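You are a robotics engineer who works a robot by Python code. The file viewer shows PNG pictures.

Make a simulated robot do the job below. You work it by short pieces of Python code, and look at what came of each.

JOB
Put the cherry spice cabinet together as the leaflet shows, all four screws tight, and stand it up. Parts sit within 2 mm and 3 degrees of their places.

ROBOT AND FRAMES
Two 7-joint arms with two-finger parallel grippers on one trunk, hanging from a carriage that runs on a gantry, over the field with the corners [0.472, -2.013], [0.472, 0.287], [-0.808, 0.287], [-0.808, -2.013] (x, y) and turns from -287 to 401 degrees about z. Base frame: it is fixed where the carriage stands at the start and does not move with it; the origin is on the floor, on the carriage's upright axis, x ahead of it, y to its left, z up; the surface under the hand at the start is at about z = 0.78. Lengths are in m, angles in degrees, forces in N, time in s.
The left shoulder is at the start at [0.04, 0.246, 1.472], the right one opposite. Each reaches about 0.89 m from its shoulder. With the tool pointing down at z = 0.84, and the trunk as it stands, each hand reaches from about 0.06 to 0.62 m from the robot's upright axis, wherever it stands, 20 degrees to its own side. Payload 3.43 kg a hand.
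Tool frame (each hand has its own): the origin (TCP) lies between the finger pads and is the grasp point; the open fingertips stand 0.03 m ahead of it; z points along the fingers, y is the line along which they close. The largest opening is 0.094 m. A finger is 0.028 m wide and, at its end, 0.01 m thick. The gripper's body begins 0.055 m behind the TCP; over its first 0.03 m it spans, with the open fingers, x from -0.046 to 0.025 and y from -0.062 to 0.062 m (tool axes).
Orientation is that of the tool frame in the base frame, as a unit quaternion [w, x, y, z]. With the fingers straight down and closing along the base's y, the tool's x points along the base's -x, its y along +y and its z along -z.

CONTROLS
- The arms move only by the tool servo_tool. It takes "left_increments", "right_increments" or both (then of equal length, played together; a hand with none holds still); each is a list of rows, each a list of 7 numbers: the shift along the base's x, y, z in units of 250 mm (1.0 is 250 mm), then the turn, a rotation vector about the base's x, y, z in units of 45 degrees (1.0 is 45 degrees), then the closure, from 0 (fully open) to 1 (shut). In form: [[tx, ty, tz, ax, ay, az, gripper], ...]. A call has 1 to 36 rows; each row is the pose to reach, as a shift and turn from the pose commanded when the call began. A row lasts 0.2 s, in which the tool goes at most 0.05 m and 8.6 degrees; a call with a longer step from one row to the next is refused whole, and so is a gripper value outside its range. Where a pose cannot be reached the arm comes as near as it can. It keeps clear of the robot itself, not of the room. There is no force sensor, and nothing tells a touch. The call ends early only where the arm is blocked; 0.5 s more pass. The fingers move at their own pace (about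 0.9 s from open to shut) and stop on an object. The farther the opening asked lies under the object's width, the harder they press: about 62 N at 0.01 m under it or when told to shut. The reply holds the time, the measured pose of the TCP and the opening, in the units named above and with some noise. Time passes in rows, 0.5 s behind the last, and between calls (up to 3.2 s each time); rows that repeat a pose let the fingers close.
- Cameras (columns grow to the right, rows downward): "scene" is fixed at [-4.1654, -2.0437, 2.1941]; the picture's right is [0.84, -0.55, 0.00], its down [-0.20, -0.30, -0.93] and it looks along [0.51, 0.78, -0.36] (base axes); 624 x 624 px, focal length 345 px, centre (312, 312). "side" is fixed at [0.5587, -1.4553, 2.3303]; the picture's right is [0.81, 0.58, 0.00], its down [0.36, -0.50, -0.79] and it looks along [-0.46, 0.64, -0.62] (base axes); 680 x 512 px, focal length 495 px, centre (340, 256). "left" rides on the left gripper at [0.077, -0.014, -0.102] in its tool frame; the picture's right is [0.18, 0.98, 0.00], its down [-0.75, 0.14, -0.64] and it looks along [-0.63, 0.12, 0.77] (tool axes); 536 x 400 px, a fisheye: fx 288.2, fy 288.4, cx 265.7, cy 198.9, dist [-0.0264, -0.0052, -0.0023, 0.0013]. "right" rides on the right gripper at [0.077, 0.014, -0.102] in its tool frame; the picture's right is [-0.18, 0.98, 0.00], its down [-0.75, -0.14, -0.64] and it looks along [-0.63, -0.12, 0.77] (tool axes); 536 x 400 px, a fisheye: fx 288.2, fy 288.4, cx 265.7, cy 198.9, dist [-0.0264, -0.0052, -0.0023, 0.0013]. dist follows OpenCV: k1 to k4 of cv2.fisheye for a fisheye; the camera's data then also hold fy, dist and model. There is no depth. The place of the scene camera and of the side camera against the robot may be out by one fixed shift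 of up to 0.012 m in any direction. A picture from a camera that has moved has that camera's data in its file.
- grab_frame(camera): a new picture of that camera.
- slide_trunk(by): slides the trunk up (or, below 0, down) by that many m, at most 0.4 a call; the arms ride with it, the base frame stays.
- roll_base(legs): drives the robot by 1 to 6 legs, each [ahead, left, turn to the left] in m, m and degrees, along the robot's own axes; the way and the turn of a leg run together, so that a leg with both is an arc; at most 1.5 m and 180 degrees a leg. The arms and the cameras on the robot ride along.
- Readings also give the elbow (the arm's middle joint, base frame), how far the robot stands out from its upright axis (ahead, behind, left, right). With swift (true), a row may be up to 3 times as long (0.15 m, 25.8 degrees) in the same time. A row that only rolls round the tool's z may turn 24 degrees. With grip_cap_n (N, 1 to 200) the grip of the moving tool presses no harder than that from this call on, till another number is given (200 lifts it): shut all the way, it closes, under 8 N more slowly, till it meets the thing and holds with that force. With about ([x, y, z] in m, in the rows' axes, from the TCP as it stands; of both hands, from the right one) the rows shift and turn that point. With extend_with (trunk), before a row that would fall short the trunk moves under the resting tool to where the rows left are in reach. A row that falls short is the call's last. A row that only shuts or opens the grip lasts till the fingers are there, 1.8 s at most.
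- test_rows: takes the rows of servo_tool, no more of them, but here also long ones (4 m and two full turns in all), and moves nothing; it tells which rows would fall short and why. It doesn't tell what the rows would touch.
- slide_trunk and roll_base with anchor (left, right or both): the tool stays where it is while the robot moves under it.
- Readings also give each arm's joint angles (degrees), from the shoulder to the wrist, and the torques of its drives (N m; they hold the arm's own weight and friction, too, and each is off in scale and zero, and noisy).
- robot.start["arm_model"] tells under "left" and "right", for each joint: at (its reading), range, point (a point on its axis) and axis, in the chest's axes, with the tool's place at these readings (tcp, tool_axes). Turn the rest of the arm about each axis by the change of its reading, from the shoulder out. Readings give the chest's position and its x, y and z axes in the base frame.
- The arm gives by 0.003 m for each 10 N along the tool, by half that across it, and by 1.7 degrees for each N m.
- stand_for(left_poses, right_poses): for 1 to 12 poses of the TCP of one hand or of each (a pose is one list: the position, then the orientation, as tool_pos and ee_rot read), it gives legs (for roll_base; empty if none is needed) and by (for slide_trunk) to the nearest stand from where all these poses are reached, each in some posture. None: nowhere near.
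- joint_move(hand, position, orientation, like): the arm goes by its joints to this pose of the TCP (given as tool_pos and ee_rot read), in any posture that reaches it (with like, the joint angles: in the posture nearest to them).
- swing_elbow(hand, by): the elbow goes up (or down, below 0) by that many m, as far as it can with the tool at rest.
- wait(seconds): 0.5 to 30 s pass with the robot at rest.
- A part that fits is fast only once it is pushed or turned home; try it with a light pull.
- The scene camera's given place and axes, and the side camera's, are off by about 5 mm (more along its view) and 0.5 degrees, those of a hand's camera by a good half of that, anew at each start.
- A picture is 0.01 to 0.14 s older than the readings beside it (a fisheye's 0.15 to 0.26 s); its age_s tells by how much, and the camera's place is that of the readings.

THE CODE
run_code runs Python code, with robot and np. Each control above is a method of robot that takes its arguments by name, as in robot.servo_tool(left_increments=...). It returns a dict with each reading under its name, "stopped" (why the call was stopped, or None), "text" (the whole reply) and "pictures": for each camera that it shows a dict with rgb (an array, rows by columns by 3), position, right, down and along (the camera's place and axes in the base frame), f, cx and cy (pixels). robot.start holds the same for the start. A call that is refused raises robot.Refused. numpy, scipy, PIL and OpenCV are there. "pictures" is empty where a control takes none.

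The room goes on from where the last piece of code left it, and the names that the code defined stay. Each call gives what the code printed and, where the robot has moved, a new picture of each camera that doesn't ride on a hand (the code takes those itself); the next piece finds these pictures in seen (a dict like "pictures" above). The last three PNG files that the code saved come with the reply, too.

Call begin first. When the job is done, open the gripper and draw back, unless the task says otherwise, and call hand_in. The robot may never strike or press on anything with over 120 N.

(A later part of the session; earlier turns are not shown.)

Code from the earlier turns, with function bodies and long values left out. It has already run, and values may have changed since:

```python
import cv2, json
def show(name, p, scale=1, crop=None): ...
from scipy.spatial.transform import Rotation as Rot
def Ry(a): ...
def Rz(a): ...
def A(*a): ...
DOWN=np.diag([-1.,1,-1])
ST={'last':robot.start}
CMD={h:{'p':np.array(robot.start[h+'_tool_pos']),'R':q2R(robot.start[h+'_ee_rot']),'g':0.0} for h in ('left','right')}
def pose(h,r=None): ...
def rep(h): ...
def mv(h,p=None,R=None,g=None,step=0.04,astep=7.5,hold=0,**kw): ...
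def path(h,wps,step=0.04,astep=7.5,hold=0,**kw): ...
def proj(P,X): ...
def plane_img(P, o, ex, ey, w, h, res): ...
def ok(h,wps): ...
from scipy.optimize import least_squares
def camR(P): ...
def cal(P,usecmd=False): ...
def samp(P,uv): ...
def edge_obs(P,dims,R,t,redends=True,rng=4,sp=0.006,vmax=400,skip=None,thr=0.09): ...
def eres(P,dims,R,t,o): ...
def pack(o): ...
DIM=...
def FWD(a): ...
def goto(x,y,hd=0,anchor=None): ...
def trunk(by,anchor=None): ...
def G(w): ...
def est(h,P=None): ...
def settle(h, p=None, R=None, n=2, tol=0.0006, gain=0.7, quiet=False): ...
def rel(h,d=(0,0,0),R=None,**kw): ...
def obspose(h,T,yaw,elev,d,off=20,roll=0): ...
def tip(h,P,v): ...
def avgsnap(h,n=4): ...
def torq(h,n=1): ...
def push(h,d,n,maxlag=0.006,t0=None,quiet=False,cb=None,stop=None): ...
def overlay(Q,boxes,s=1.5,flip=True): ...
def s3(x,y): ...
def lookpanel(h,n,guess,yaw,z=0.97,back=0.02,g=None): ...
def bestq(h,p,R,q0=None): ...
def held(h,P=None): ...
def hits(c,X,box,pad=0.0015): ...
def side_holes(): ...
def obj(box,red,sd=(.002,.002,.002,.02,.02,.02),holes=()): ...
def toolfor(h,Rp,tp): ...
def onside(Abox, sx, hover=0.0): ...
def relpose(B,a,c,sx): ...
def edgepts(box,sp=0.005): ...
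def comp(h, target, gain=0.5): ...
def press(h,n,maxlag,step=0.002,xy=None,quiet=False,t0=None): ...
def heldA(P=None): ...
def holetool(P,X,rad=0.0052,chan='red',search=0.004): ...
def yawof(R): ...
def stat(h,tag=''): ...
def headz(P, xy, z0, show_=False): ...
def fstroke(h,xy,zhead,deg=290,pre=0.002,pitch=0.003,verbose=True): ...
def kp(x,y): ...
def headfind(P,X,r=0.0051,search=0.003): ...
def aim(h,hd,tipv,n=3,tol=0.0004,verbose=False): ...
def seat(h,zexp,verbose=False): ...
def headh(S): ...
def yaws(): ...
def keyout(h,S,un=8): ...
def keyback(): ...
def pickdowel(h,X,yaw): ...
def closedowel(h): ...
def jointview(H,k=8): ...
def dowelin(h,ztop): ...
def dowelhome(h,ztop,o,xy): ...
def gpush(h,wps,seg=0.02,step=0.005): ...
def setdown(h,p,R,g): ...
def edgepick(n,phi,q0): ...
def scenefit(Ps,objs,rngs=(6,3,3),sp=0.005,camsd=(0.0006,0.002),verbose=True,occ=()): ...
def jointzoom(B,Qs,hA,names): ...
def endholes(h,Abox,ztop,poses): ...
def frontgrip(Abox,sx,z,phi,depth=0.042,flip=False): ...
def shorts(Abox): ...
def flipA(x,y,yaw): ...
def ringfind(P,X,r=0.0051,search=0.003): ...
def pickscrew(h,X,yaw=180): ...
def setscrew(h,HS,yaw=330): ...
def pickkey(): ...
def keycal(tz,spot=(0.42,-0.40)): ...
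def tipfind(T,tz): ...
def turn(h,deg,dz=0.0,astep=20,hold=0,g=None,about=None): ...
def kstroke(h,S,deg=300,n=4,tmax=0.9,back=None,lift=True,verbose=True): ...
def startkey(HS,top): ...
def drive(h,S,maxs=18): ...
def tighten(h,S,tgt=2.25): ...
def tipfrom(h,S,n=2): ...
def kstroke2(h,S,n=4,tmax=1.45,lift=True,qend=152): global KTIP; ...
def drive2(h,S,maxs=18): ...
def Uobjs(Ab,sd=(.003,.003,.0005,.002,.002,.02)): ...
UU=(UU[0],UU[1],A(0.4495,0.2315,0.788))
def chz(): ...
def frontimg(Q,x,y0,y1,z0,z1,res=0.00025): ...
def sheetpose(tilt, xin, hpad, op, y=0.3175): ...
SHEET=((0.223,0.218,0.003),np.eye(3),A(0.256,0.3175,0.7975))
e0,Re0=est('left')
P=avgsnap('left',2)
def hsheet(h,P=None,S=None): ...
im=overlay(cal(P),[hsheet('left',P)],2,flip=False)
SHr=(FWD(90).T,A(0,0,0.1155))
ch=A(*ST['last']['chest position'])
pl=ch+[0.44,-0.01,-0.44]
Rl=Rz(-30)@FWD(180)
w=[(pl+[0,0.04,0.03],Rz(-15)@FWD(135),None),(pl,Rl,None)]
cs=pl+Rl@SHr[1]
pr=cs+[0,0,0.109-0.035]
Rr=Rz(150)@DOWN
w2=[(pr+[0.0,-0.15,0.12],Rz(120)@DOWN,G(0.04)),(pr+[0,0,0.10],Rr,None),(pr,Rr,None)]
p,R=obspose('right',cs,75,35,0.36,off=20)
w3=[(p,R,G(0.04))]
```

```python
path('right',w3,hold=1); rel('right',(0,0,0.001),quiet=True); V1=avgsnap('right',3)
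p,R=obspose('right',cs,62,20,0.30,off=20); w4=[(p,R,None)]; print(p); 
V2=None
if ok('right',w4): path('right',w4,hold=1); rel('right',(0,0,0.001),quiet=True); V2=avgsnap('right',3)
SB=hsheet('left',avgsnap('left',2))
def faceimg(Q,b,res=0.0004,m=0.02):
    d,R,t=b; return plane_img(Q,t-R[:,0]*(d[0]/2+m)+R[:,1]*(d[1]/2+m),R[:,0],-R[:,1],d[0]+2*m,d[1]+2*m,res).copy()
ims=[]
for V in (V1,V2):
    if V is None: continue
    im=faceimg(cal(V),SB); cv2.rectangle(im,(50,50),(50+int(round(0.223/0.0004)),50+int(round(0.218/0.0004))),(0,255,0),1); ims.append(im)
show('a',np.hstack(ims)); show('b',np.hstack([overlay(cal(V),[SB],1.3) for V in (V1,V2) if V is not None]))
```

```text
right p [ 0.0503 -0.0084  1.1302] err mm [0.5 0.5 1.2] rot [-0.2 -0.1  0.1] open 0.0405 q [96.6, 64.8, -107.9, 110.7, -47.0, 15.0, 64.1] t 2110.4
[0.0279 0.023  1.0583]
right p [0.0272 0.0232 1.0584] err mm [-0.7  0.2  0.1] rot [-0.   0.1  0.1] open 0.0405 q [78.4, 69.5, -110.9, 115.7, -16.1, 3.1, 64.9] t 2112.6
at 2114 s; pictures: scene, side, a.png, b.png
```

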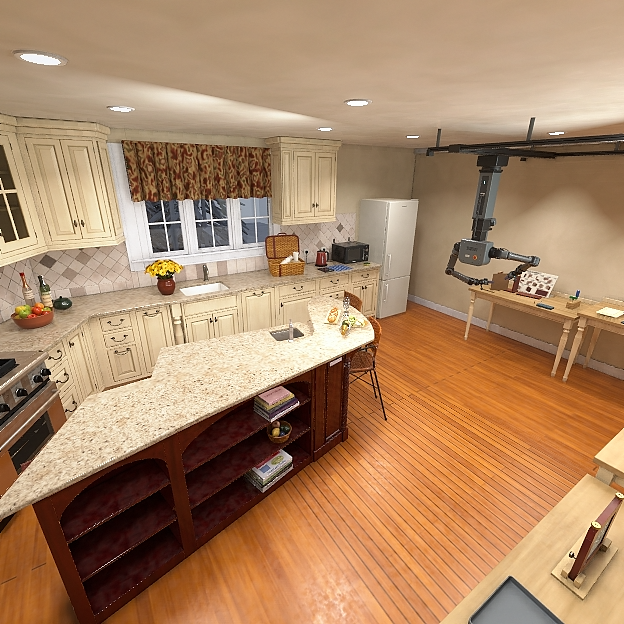

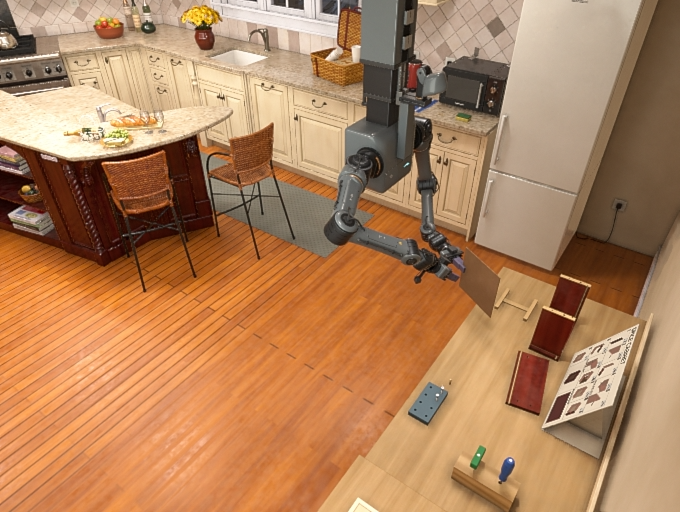

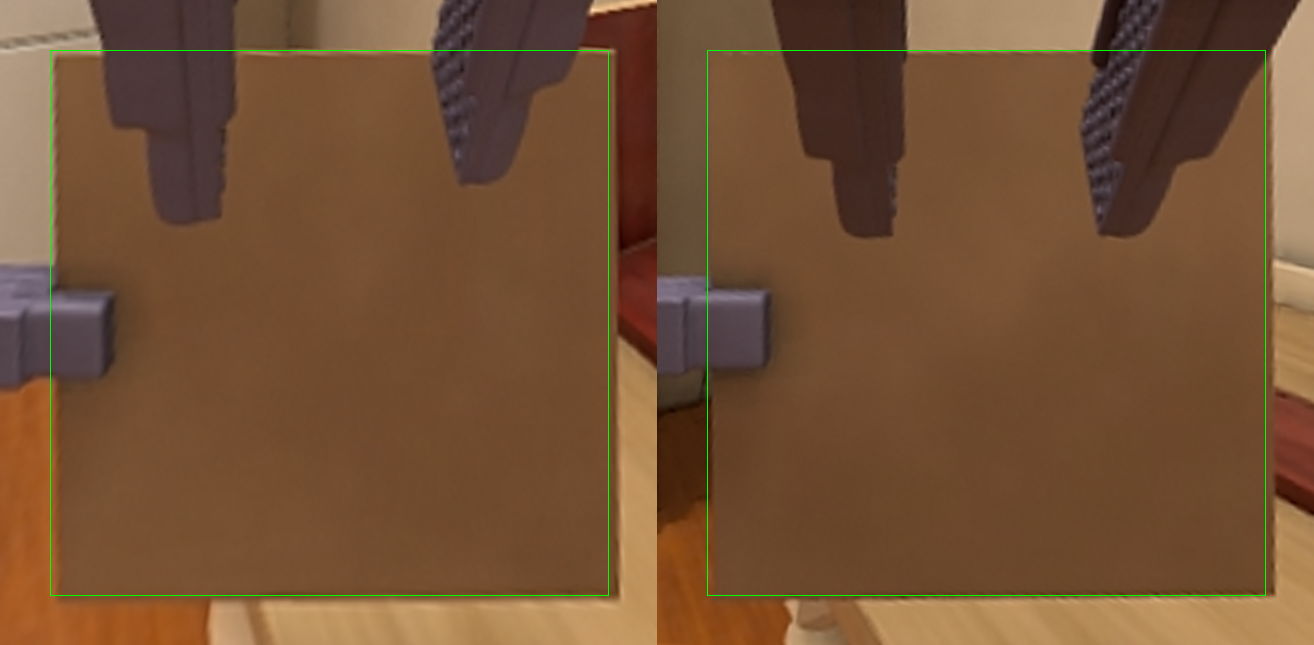

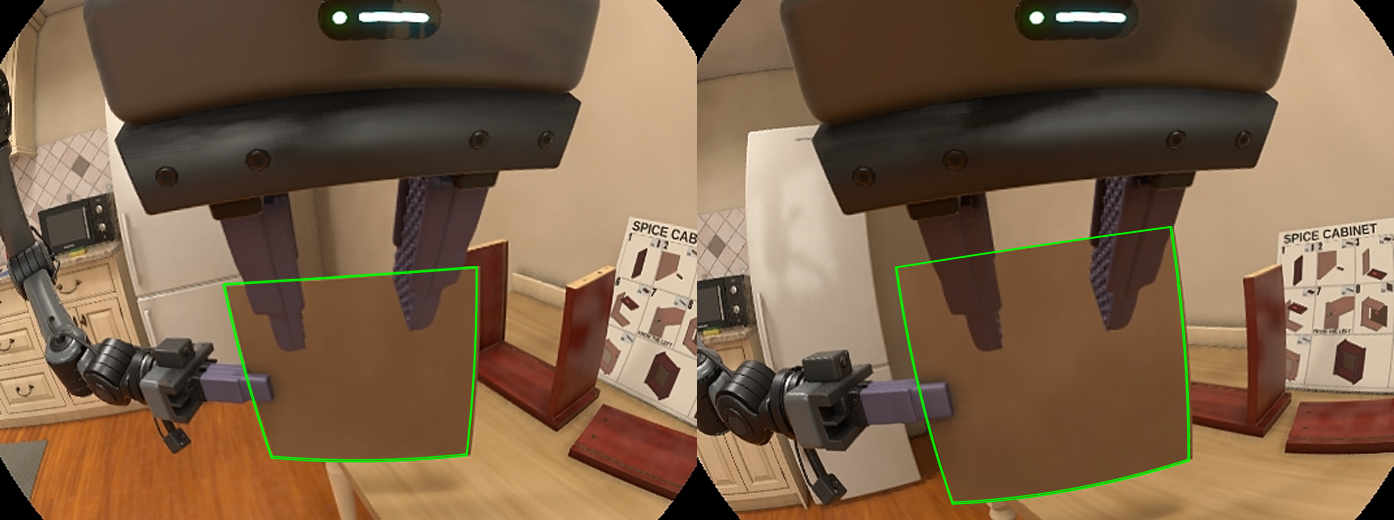

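```python
SD=(0.224,0.2175,0.003); SHEET=(SD,)+SHEET[1:]
d,Rs,ts=SB; ts=ts+Rs@A(0.0028,-0.0014,0); Rs=Rs@Rz(0.35); SB=(SD,Rs,ts); print(Rs)
pr=ts+Rs[:,1]*(0.10875-0.035)
w2=[(A(0.03,0.0,1.15),Rz(90)@DOWN,G(0.04)),(pr+[0,0,0.10],Rr,None)]; assert ok('right',w2+[(pr,Rr,None)])
path('right',w2,hold=1); mv('right',pr+[0,0,0.075],step=0.01,quiet=True); settle('right',pr+[0,0,0.075],Rr,n=1)
P=avgsnap('right',2); show('a',overlay(cal(P),[SB],2,flip=False))
```

```text
[[ 0.8659 -0.0084 -0.5002]
 [-0.5002  0.002  -0.8659]
 [ 0.0082  1.     -0.0025]]
right p [0.1096 0.1535 1.1346] err mm [-0.8  1.2 -1.1] rot [-0.1  0.3  0.2] open 0.0405 q [108.4, 10.7, -120.1, 82.6, -66.0, 21.4, 11.4] t 2117.8
  settle right [ 0.  -1.6  0.4] [-0.01 -0.21 -0.24]
  settle right [ 0.2 -0.8 -0.5] [-0.07 -0.22 -0.12]
at 2121 s; pictures: scene, side, a.png
```

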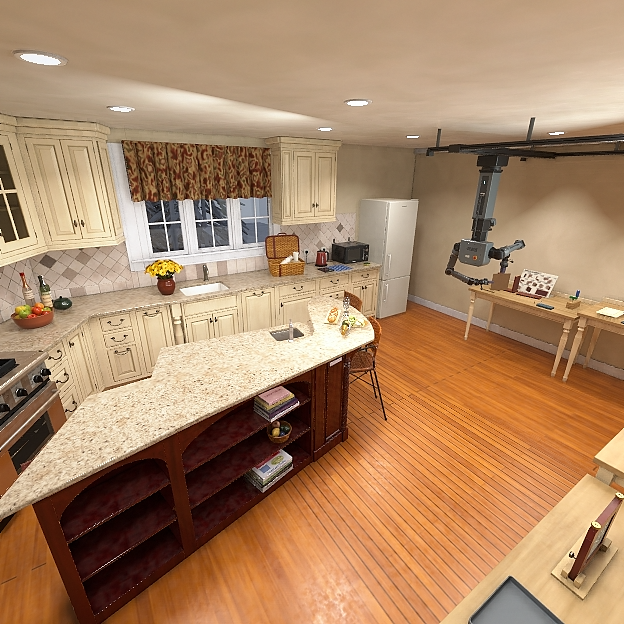

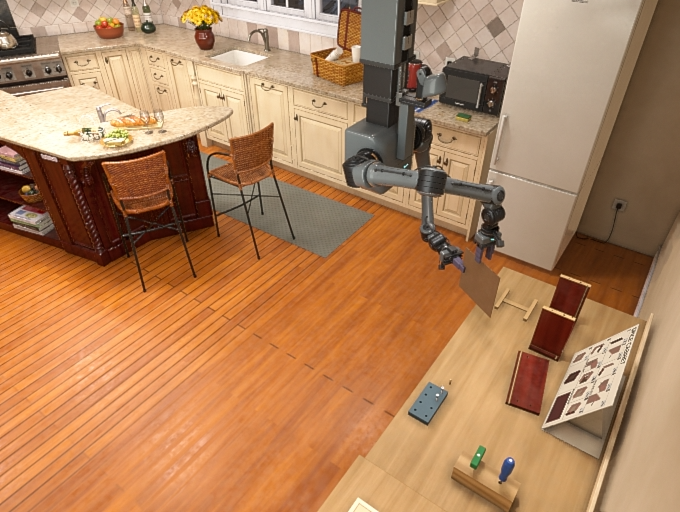

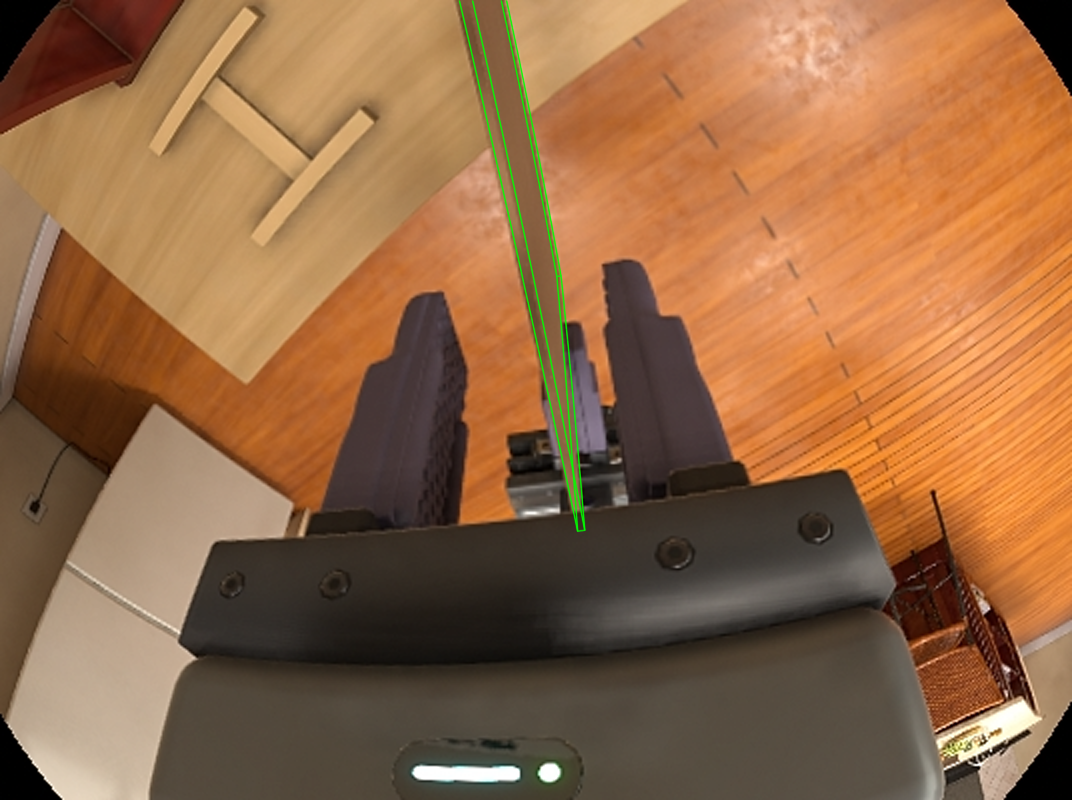

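```python
rel('right',(0,0,-0.075),step=0.012,quiet=True); settle('right',pr,Rr,n=2)
mv('right',g=G(0.012),hold=2,quiet=True); mv('right',g=1,hold=4)
e,Re=est('right',avgsnap('right',2)); SHR=(Re.T@SB[1],Re.T@(SB[2]-e)); print(SHR)
mv('left',g=G(0.03),hold=4,quiet=True); rel('left',-Rl[:,2]*0.04,step=0.01,quiet=True); rel('left',-Rl[:,2]*0.04,step=0.02,hold=1)
P=avgsnap('right',2); PL=avgsnap('left',2); b=hsheet('right',P,SHR); rep('right')
show('a',np.hstack([overlay(cal(P),[b],1.4,flip=False),overlay(cal(PL),[b],1.4,flip=False)]))
```

```text
settle right [-0.6 -0.6 -0. ] [-0.01 -0.2  -0.26]
right p [0.1107 0.1533 1.036 ] err mm [0.3 2.1 0.1] rot [ 0.2  0.2 -0. ] open 0.0069 q [97.7, 8.6, -123.3, 77.0, -59.9, 14.5, 10.0] t 2126.1
(array([[ 0.9999, -0.012 ,  0.0007],
       [-0.0007,  0.0019,  1.    ],
       [-0.012 , -0.9999,  0.0019]]), array([0.0014, 0.0011, 0.0734]))
left p [-0.0606  0.2504  0.9643] err mm [ 1.5 -1.6  0.5] rot [ 0.1 -0.   0.1] open 0.0299 q [-6.2, 29.8, -62.9, 101.3, 36.8, 10.4, 16.7] t 2130.4
right p [0.1106 0.1532 1.0356] err mm [ 0.2  2.  -0.3] rot [0.  0.1 0.2] open 0.0069 q [97.7, 8.5, -123.4, 76.9, -60.0, 14.6, 9.9] t 2131.4
at 2131 s; pictures: scene, side, a.png
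```

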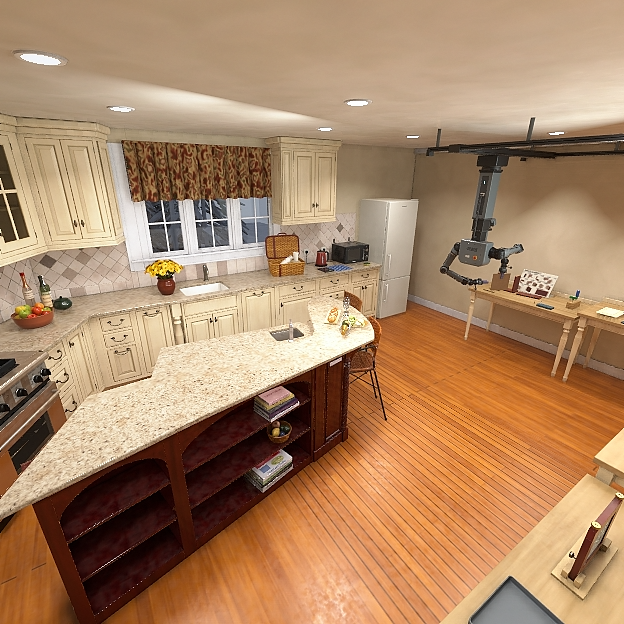

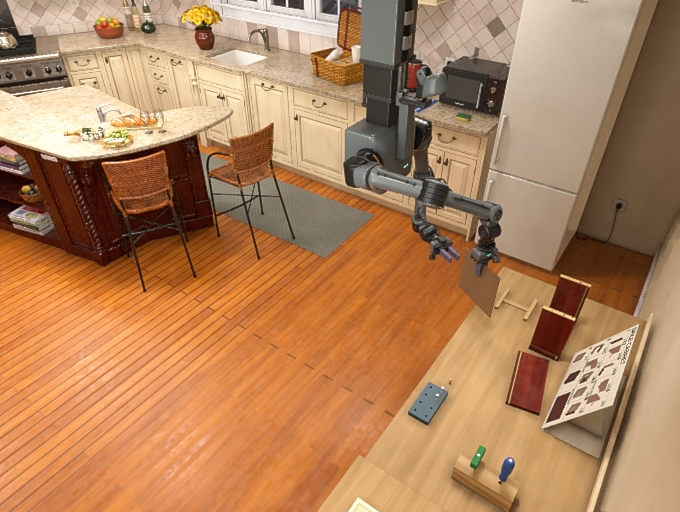

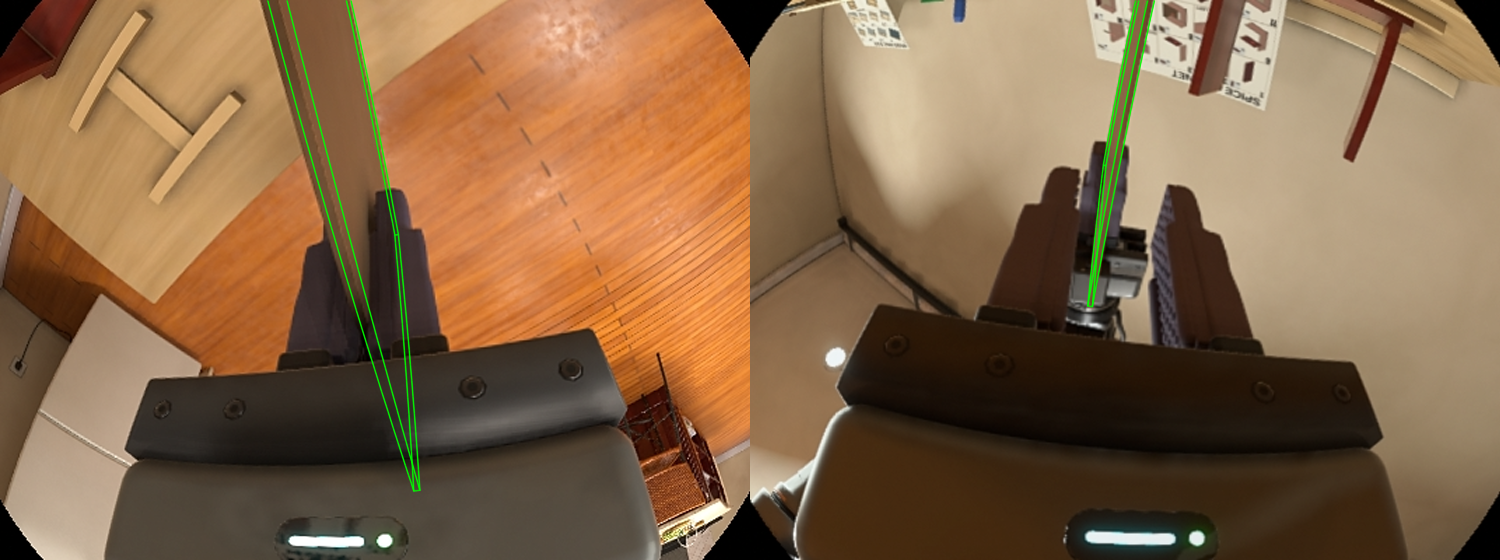

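```python
SHR=(Ry(0.69)@np.array([[1,0,0],[0,0,1],[0,-1,0.]]),A(0.0014,0,0.0734)); print(SHR[0])
w=[(A(-0.08,0.36,1.0),Rz(-30)@FWD(180),None),(A(-0.08,0.50,1.08),Rz(-30)@FWD(180),None)]; assert ok('left',w); path('left',w)
w=[(A(0.07,0.15,1.12),Rz(120)@DOWN,None),(A(0.0,0.17,1.215),Rz(90)@DOWN,None)]; assert ok('right',w); path('right',w,step=0.025,astep=5)
goto(0.0,0.28)
GX=UU[2][0]+0.0485
w=[(A(GX,0.2315,1.21),Rz(90)@DOWN,None),(A(GX,0.2315,0.97),Rz(90)@DOWN,None)]; print(ok('right',w))
```

```text
[[ 0.9999 -0.012   0.    ]
 [ 0.      0.      1.    ]
 [-0.012  -0.9999  0.    ]]
left p [-0.0799  0.5     1.0839] err mm [0.1 0.  3.9] rot [ 0.  -0.  -0.2] open 0.0299 q [-21.9, 77.2, -49.2, 124.0, 49.9, 15.0, 44.4] t 2133.4
right p [-0.0002  0.1711  1.2156] err mm [-0.2  1.1  0.6] rot [ 0.2 -0.   0.3] open 0.0069 q [119.0, 16.9, -111.1, 108.3, -69.6, 22.4, 90.2] t 2136.2
base [0.0032 0.2774 0.3   ] chest [0.0026, 0.2798, 1.4048] [('left', array([0.3543, 0.5602, 1.0834])), ('right', array([0.4336, 0.2328, 1.2151]))]
True
at 2140 s; pictures: scene, side
```

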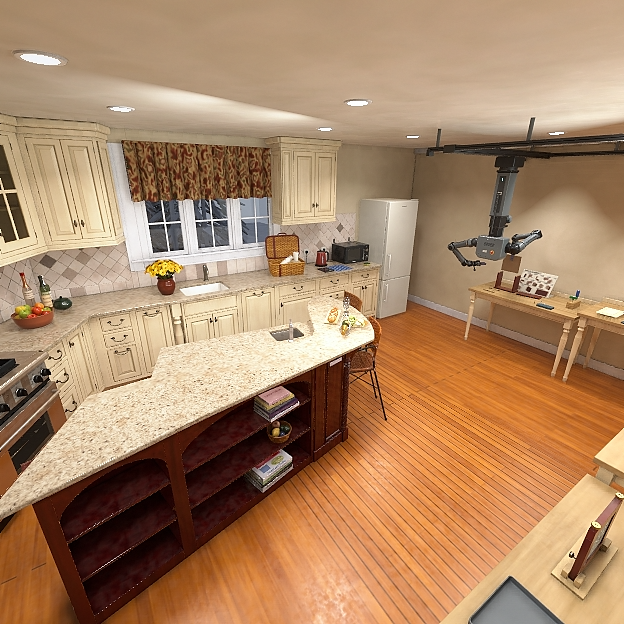

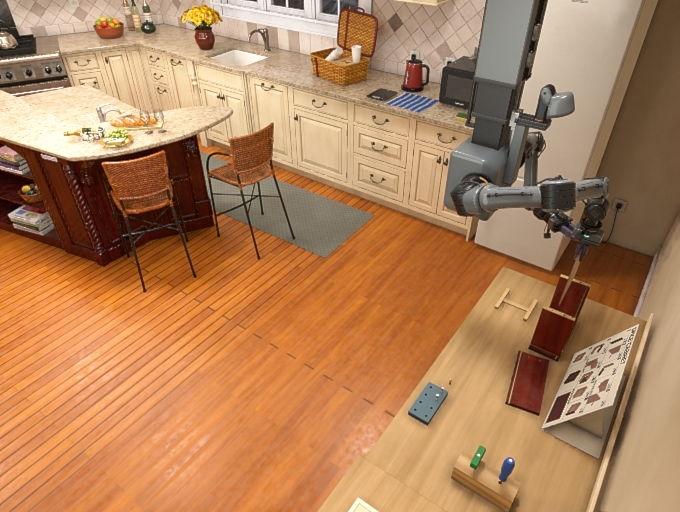

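```python
TD=A(GX,0.3415,1.005); TC=A(GX,0.1215,1.005)
pD,RD=obspose('left',TD,-88,25,0.21,off=22); print(pD)
w=[(pD+[-0.03,0.08,0.02],RD,0),(pD,RD,0)]; print(ok('left',w))
```

```text
[0.493  0.4052 1.0714]
True
at 2140 s; pictures: scene, side
```

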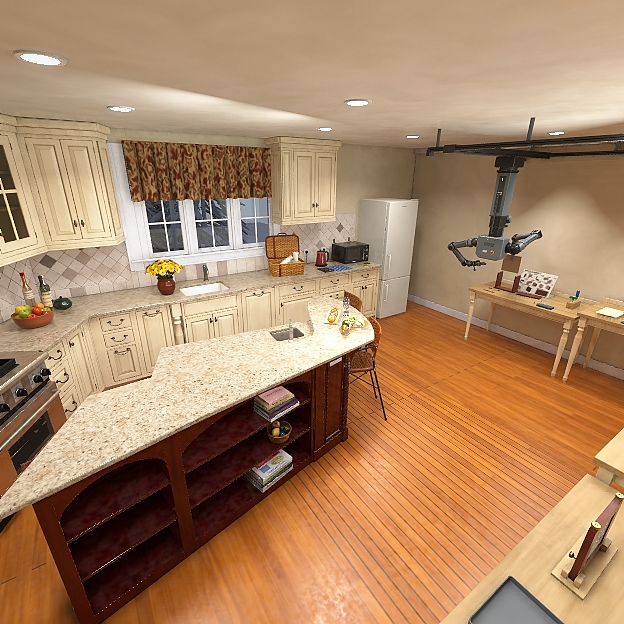

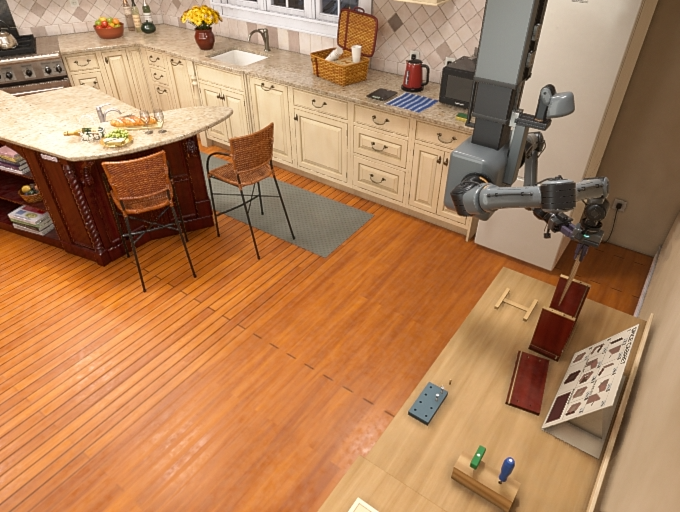

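```python
def asmboxes(Ab,parts='ACD'):
    c,d=shorts(Ab); o={'A':Ab,'C':c,'D':d}
    o['B']=(Ab[0],Ab[1]@np.diag([-1,1,-1.]),Ab[2]+Ab[1]@A(0,0,0.016+DIM['LT']))
    return {k:o[k] for k in parts}
def asmfit(Ps,Ab,parts='ACD',occ=(),sd=(.004,.004,.0005,.001,.001,.03),rngs=(6,3,3),camsd=(0.0006,0.002),verbose=True,vmax=255):
    Q0=[cal(P) for P in Ps]; x=np.zeros(6*(1+len(Ps))); sdv=np.r_[sd,np.tile([camsd[0]]*3+[camsd[1]]*3,len(Ps))]
    def un(x):
        x=x.reshape(-1,6); a=(Ab[0],Rot.from_rotvec(x[0,3:]).as_matrix()@Ab[1],Ab[2]+x[0,:3]); Qs=[]
        for k,Q in enumerate(Q0):
            y=x[1+k]; Qn=dict(Q); Qn['position']=Q['position']+y[:3]; Qn['right'],Qn['down'],Qn['along']=(Rot.from_rotvec(y[3:]).as_matrix()@camR(Q)).T; Qs.append(Qn)
        return a,asmboxes(a,parts),Qs
    def red(b,n): return (np.array(b[0])-(A(.0005,.0006,0) if n in 'AB' else A(.002,.0006,0)),b[1],b[2])
    for Q in Q0: samp(Q,np.zeros((1,1,2)))
    def rob(r,c=0.5): return np.sign(r)*c*np.sqrt(np.log1p((r/c)**2))
    for rng in rngs:
        a,B,Qs=un(x); EO=[]
        for k,Q in enumerate(Qs):
            for n in parts:
                o=edge_obs(Q,*red(B[n],n),redends=n in 'AB',rng=rng,sp=0.005,vmax=vmax)
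                if o:
                    S,uv,nr=pack(o); X=B[n][2]+(S*np.array(B[n][0])/2)@B[n][1].T; keep=np.ones(len(S),bool)
                    for b2 in [B[n2] for n2 in parts if n2!=n]+list(occ): keep&=~hits(Q['position'],X,b2)
                    if keep.sum(): EO.append((k,n,(S[keep],uv[keep],nr[keep])))
        def f(x):
            a,B,Qs=un(x); return np.concatenate([rob(eres(Qs[k],*red(B[n],n),o))*0.4 for k,n,o in EO]+[x/sdv*0.25])
        x=least_squares(f,x,x_scale=0.001).x
    a,B,Qs=un(x)
    if verbose:
        print('edges',[(k,n,len(o[0]),round(float(np.median(np.abs(eres(Qs[k],*red(B[n],n),o)))),2)) for k,n,o in EO])
        for i in range(len(Ps)+1): print('  ',i,np.round(x[6*i:6*i+3]*1000,1),np.round(np.degrees(x[6*i+3:6*i+6]),2))
    return a,Qs
path('left',w[:1],hold=1,quiet=True); path('left',w[1:],step=0.02,hold=1); rel('left',(0,0,0.001),quiet=True); rel('right',(0,0,0.001),quiet=True)
PL=avgsnap('left',3); PR=avgsnap('right',3); sb=hsheet('right',PR,SHR)
UU,Qs=asmfit([PL,PR],UU,occ=[sb]); print(UU)
bx=list(asmboxes(UU).values())+[sb]
show('a',overlay(Qs[0],bx,2)); show('b',overlay(Qs[1],bx,2))
```

```text
left p [0.4926 0.4016 1.0722] err mm [-0.4 -3.6  0.8] rot [-0.   0.1 -0.1] open 0.0944 q [47.6, 43.2, -51.0, 95.8, -70.6, 3.7, 39.6] t 2144.1
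edges [(0, 'C', 42, 0.18), (0, 'D', 44, 0.11), (1, 'A', 22, 0.04), (1, 'D', 41, 0.04)]
   0 [-4.8 -2.1  0.3] [0.05 0.02 0.09]
   1 [-0.1  0.4 -0.2] [-0.11 -0.08 -0.02]
   2 [ 0.2 -0.4 -0.2] [-0.11 -0.03 -0.01]
((0.27, 0.12, 0.016), array([[ 0.0023,  1.    ,  0.0003],
       [-1.    ,  0.0023, -0.0009],
       [-0.0009, -0.0003,  1.    ]]), array([0.4447, 0.2294, 0.7883]))
at 2147 s; pictures: scene, side, a.png, b.png
```

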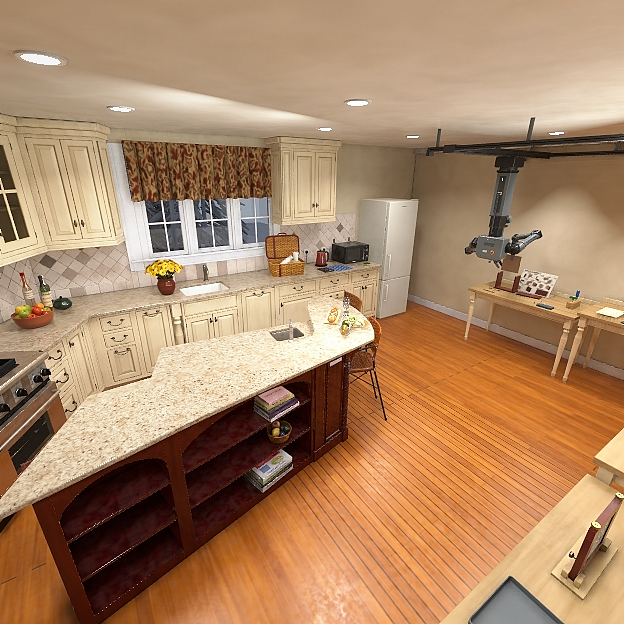

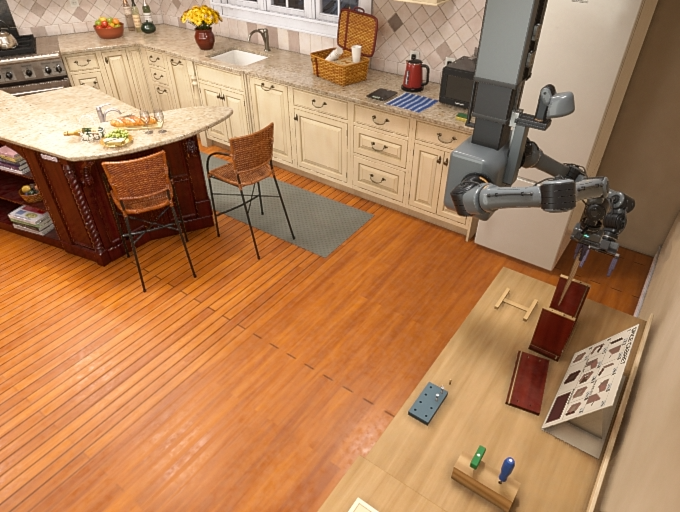

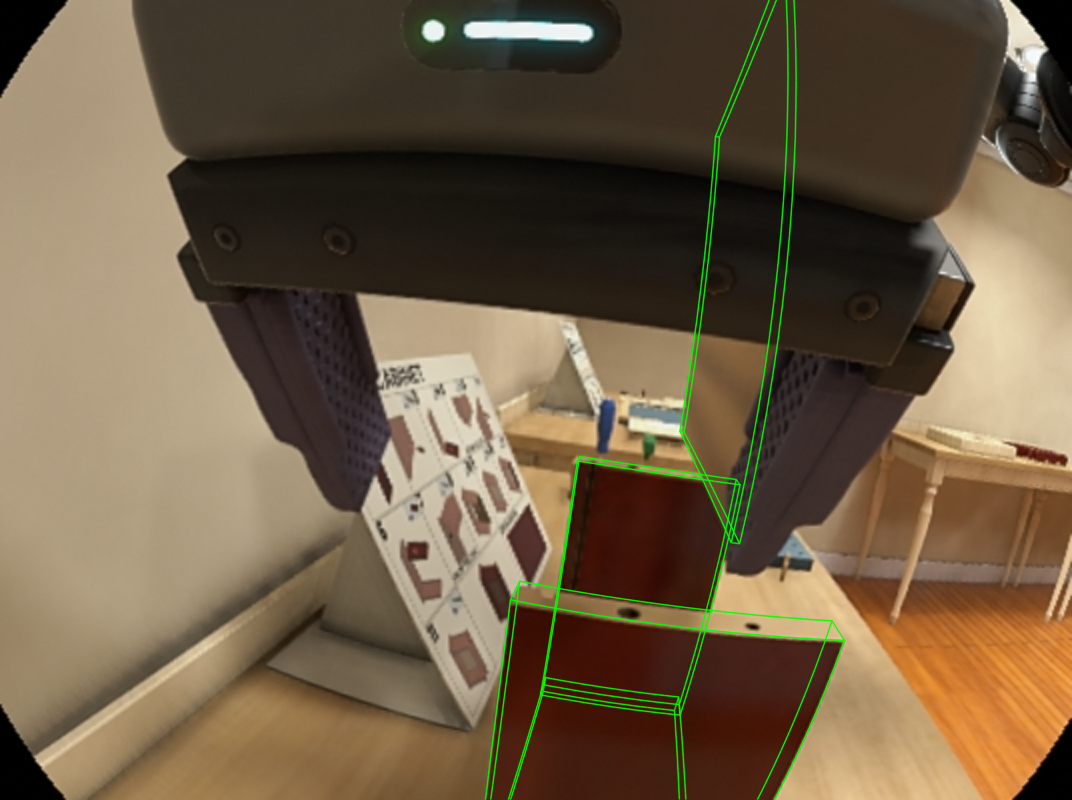

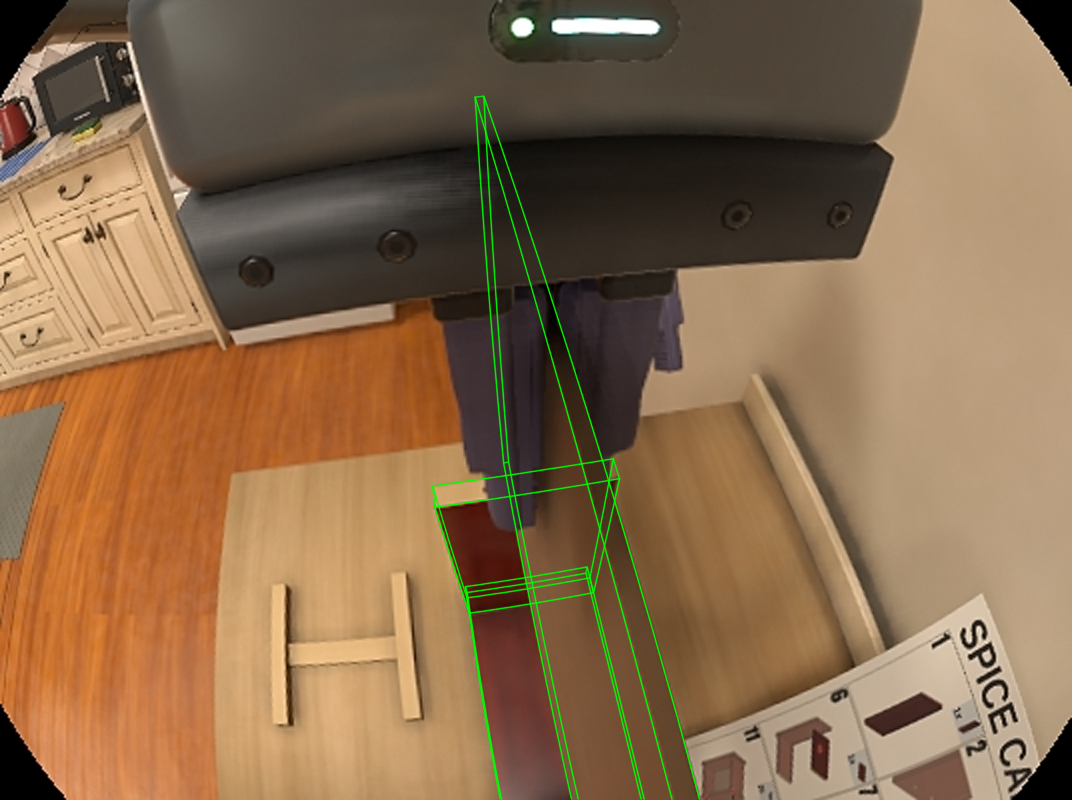

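```python
UU=(UU[0],Rz(-89.87),A(0.4447,0.2294,0.788))
def sheettool(zb,tilt=0.0,dx=0.0,dy=0.0,dyaw=0.0):
    Ru=Rz(dyaw)@UU[1]; Rs=np.c_[Ru[:,0],A(0,0,1),-Ru[:,1]]; c=UU[2]+UU[1]@A(0,0.0485,0)+A(dx,dy,0); c[2]=zb
    Rs=Rot.from_rotvec(Ru[:,1]*np.radians(tilt)).as_matrix()@Rs      # +tilt raises the +y (D) end
    c=c+Rs[:,1]*SD[1]/2; R=Rs@SHR[0].T; return c-R@SHR[1],R
def notch(sx,z=1.003,w=0.0045):
    pts=[(0.107,-w/2),(0.113,-w/2),(0.113,w/2),(0.107,w/2)]
    X=np.array([UU[2]+UU[1]@A(sx*a,0.0485+b,0) for a,b in pts]); X[:,2]=z; return X
def zl(Q,X,half,s,polys=(),cols=((0,255,0),(0,255,255),(255,0,255)),flip=True):
    uv=proj(Q,np.array(X)); x0,y0=int(round(uv[0]))-half,int(round(uv[1]))-half
    M=np.array([[s,0,-x0*s+(s-1)/2],[0,s,-y0*s+(s-1)/2]],float)
    im=cv2.warpAffine(np.ascontiguousarray(Q['rgb']),M,(2*half*s,2*half*s),flags=cv2.INTER_CUBIC)
    im=np.clip(255*(im/255.)**0.7,0,255).astype(np.uint8); im2=im.copy()
    for k,m in enumerate(polys):
        pts=(proj(Q,np.atleast_2d(m))-[x0,y0])*s+(s-1)/2
        cv2.polylines(im2,[np.round(pts*8).astype(np.int32)],False,cols[k%len(cols)],1,cv2.LINE_AA,3)
    if flip: im,im2=im[::-1,::-1],im2[::-1,::-1]
    return np.hstack([im,im2])
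def scorner(sb,sx,L=0.02):
    d,R,t=sb; c=lambda a,b,e: t+R@A(sx*(d[0]/2-a),-d[1]/2+b,e*d[2]/2)
    return [np.array([c(0,L,1),c(0,0,1),c(0,0,-1),c(0,L,-1)]),np.array([c(L,0,1),c(0,0,1),c(0,0,-1),c(L,0,-1)])]
p,R=sheettool(1.011); print(p,R)
mv('right',p+[0,0,0.02],R,step=0.015,quiet=True); mv('right',p,step=0.005,quiet=True); settle('right',p,R,n=2)
PL=avgsnap('left',3); PR=avgsnap('right',2); sb=hsheet('right',PR,SHR)
U2,Qs=asmfit([PL],UU,occ=[sb],sd=(1e-5,)*6,camsd=(0.001,0.003))
show('a',np.vstack([zl(Qs[0],notch(s).mean(0),25,12,[notch(s)]+scorner(sb,s)) for s in (-1,1)]))
```

```text
[0.4932 0.23   1.1932] [[ 0.0023 -1.     -0.    ]
 [-0.9999 -0.0023  0.012 ]
 [-0.012   0.     -0.9999]]
  settle right [0.2 1.  0.3] [ 0.1   0.25 -0.21]
  settle right [ 0.2  1.5 -0.4] [ 0.05  0.28 -0.22]
  settle right [0.8 0.4 1.2] [-0.17 -0.15  0.29]
edges [(0, 'C', 26, 0.14), (0, 'D', 44, 0.09)]
   0 [ 0. -0.  0.] [0. 0. 0.]
   1 [-0.1  0.6 -0.8] [-0.19 -0.14 -0.09]
at 2153 s; pictures: scene, side, a.png
```

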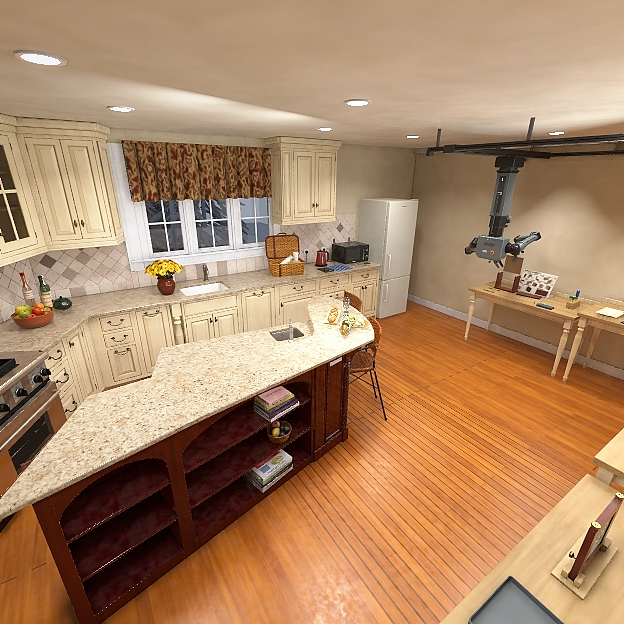

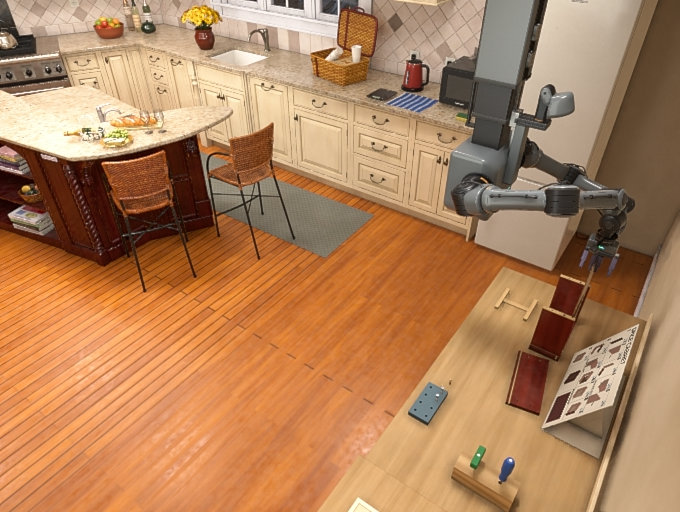

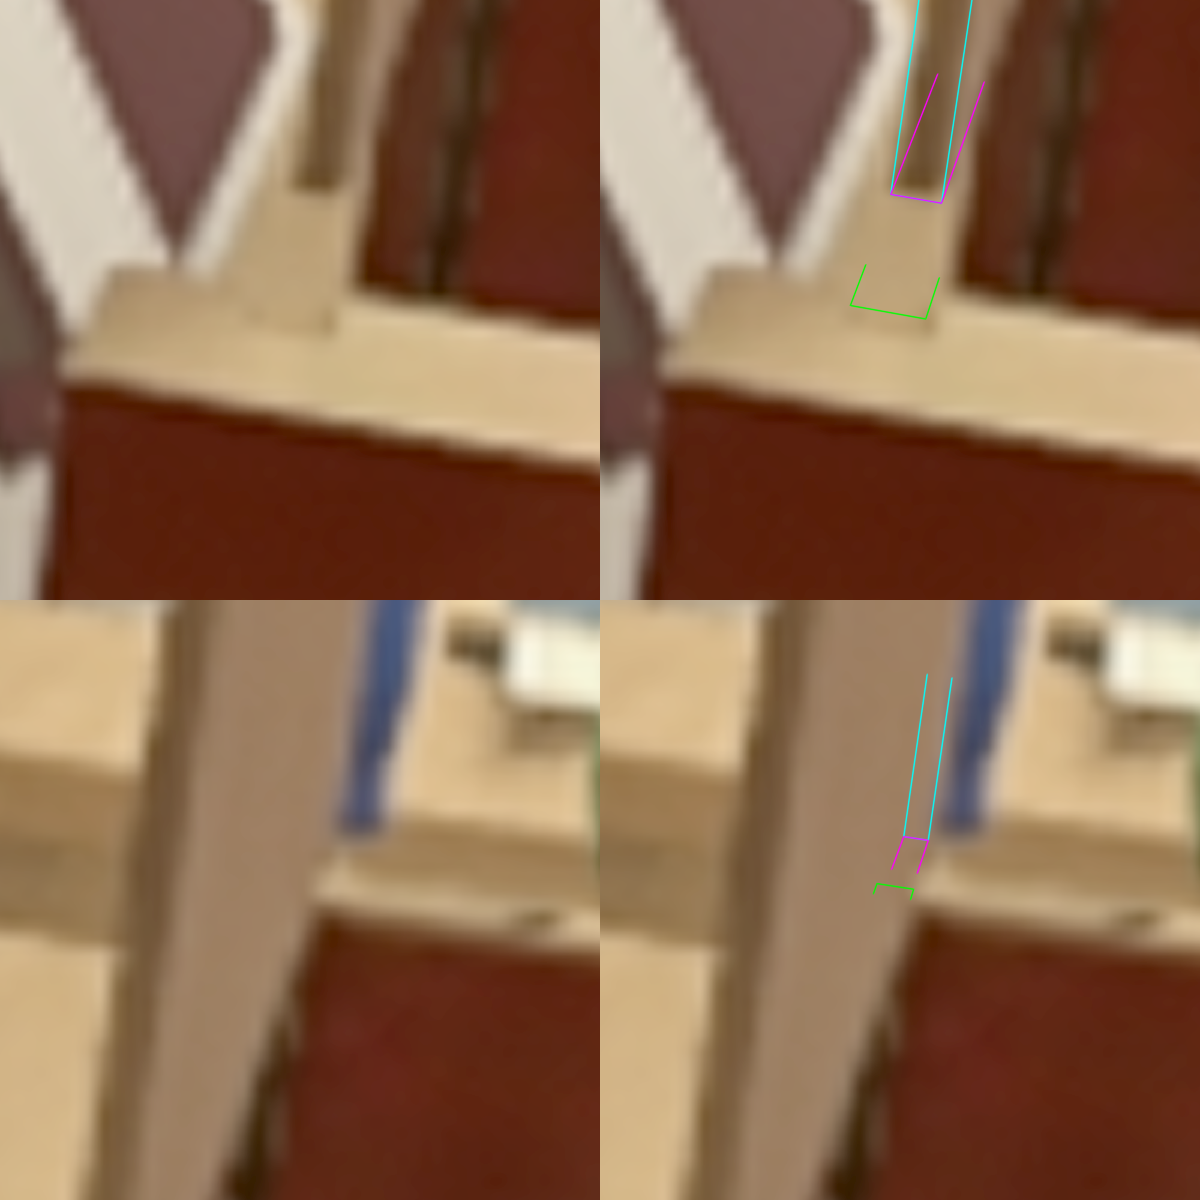

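```python
def sview(n=3):
    PL=avgsnap('left',n); PR=avgsnap('right',1); sb=hsheet('right',PR,SHR)
    U2,Qs=asmfit([PL],UU,occ=[sb],sd=(1e-5,)*6,camsd=(0.001,0.003),verbose=False)
    for s in (-1,1):
        c=sb[2]+sb[1]@A(s*SD[0]/2,-SD[1]/2,0); print('corner',s,np.round((UU[1].T@(c-UU[2])-[0,0.0485,0.215])*1000,1))
    return np.vstack([zl(Qs[0],notch(s).mean(0),25,9,[notch(s)]+scorner(sb,s)) for s in (-1,1)])
p,R=sheettool(1.0075,tilt=-1.2); p0_,R0_=sheettool(1.011); off=CMD['right']['p']-p0_; dR=CMD['right']['R']@R0_.T
mv('right',p+off,dR@R,step=0.002,hold=1,quiet=True); settle('right',p,R,n=2)
im1=sview()
t0=torq('right',3); o=push('right',(0,0,-0.0015),3,maxlag=0.002,t0=t0)
show('a',np.hstack([im1,sview()]))
```

```text
settle right [ 0.3 -0.9 -0.6] [-0.04  0.13  0.26]
  settle right [ 0.4 -0.9 -0.1] [-0.04  0.13  0.27]
  settle right [0.1 0.1 0.9] [-0.31 -0.33 -0.24]
corner -1 [-113.    -1.6    1.9]
corner 1 [111.   -0.6   5.4]
0 cmd [0.494  0.2343 1.1876] at [0.4932 0.2349 1.187 ] lag -0.5 F [-2. -2. -1.] rot [ 0.3 -0.   0. ] 
1 cmd [0.494  0.2343 1.1861] at [0.4932 0.2351 1.1871] lag 1.1 F [-1. -1. -4.] rot [ 0.3 -0.1  0.1] 
2 cmd [0.494  0.2343 1.1846] at [0.4935 0.235  1.187 ] lag 2.4 F [ 2.  3. -6.] rot [0.3 0.1 0.2] 
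corner -1 [-113.8   -1.    -0.6]
corner 1 [110.2   0.6   2.4]
at 2160 s; pictures: scene, side, a.png
```

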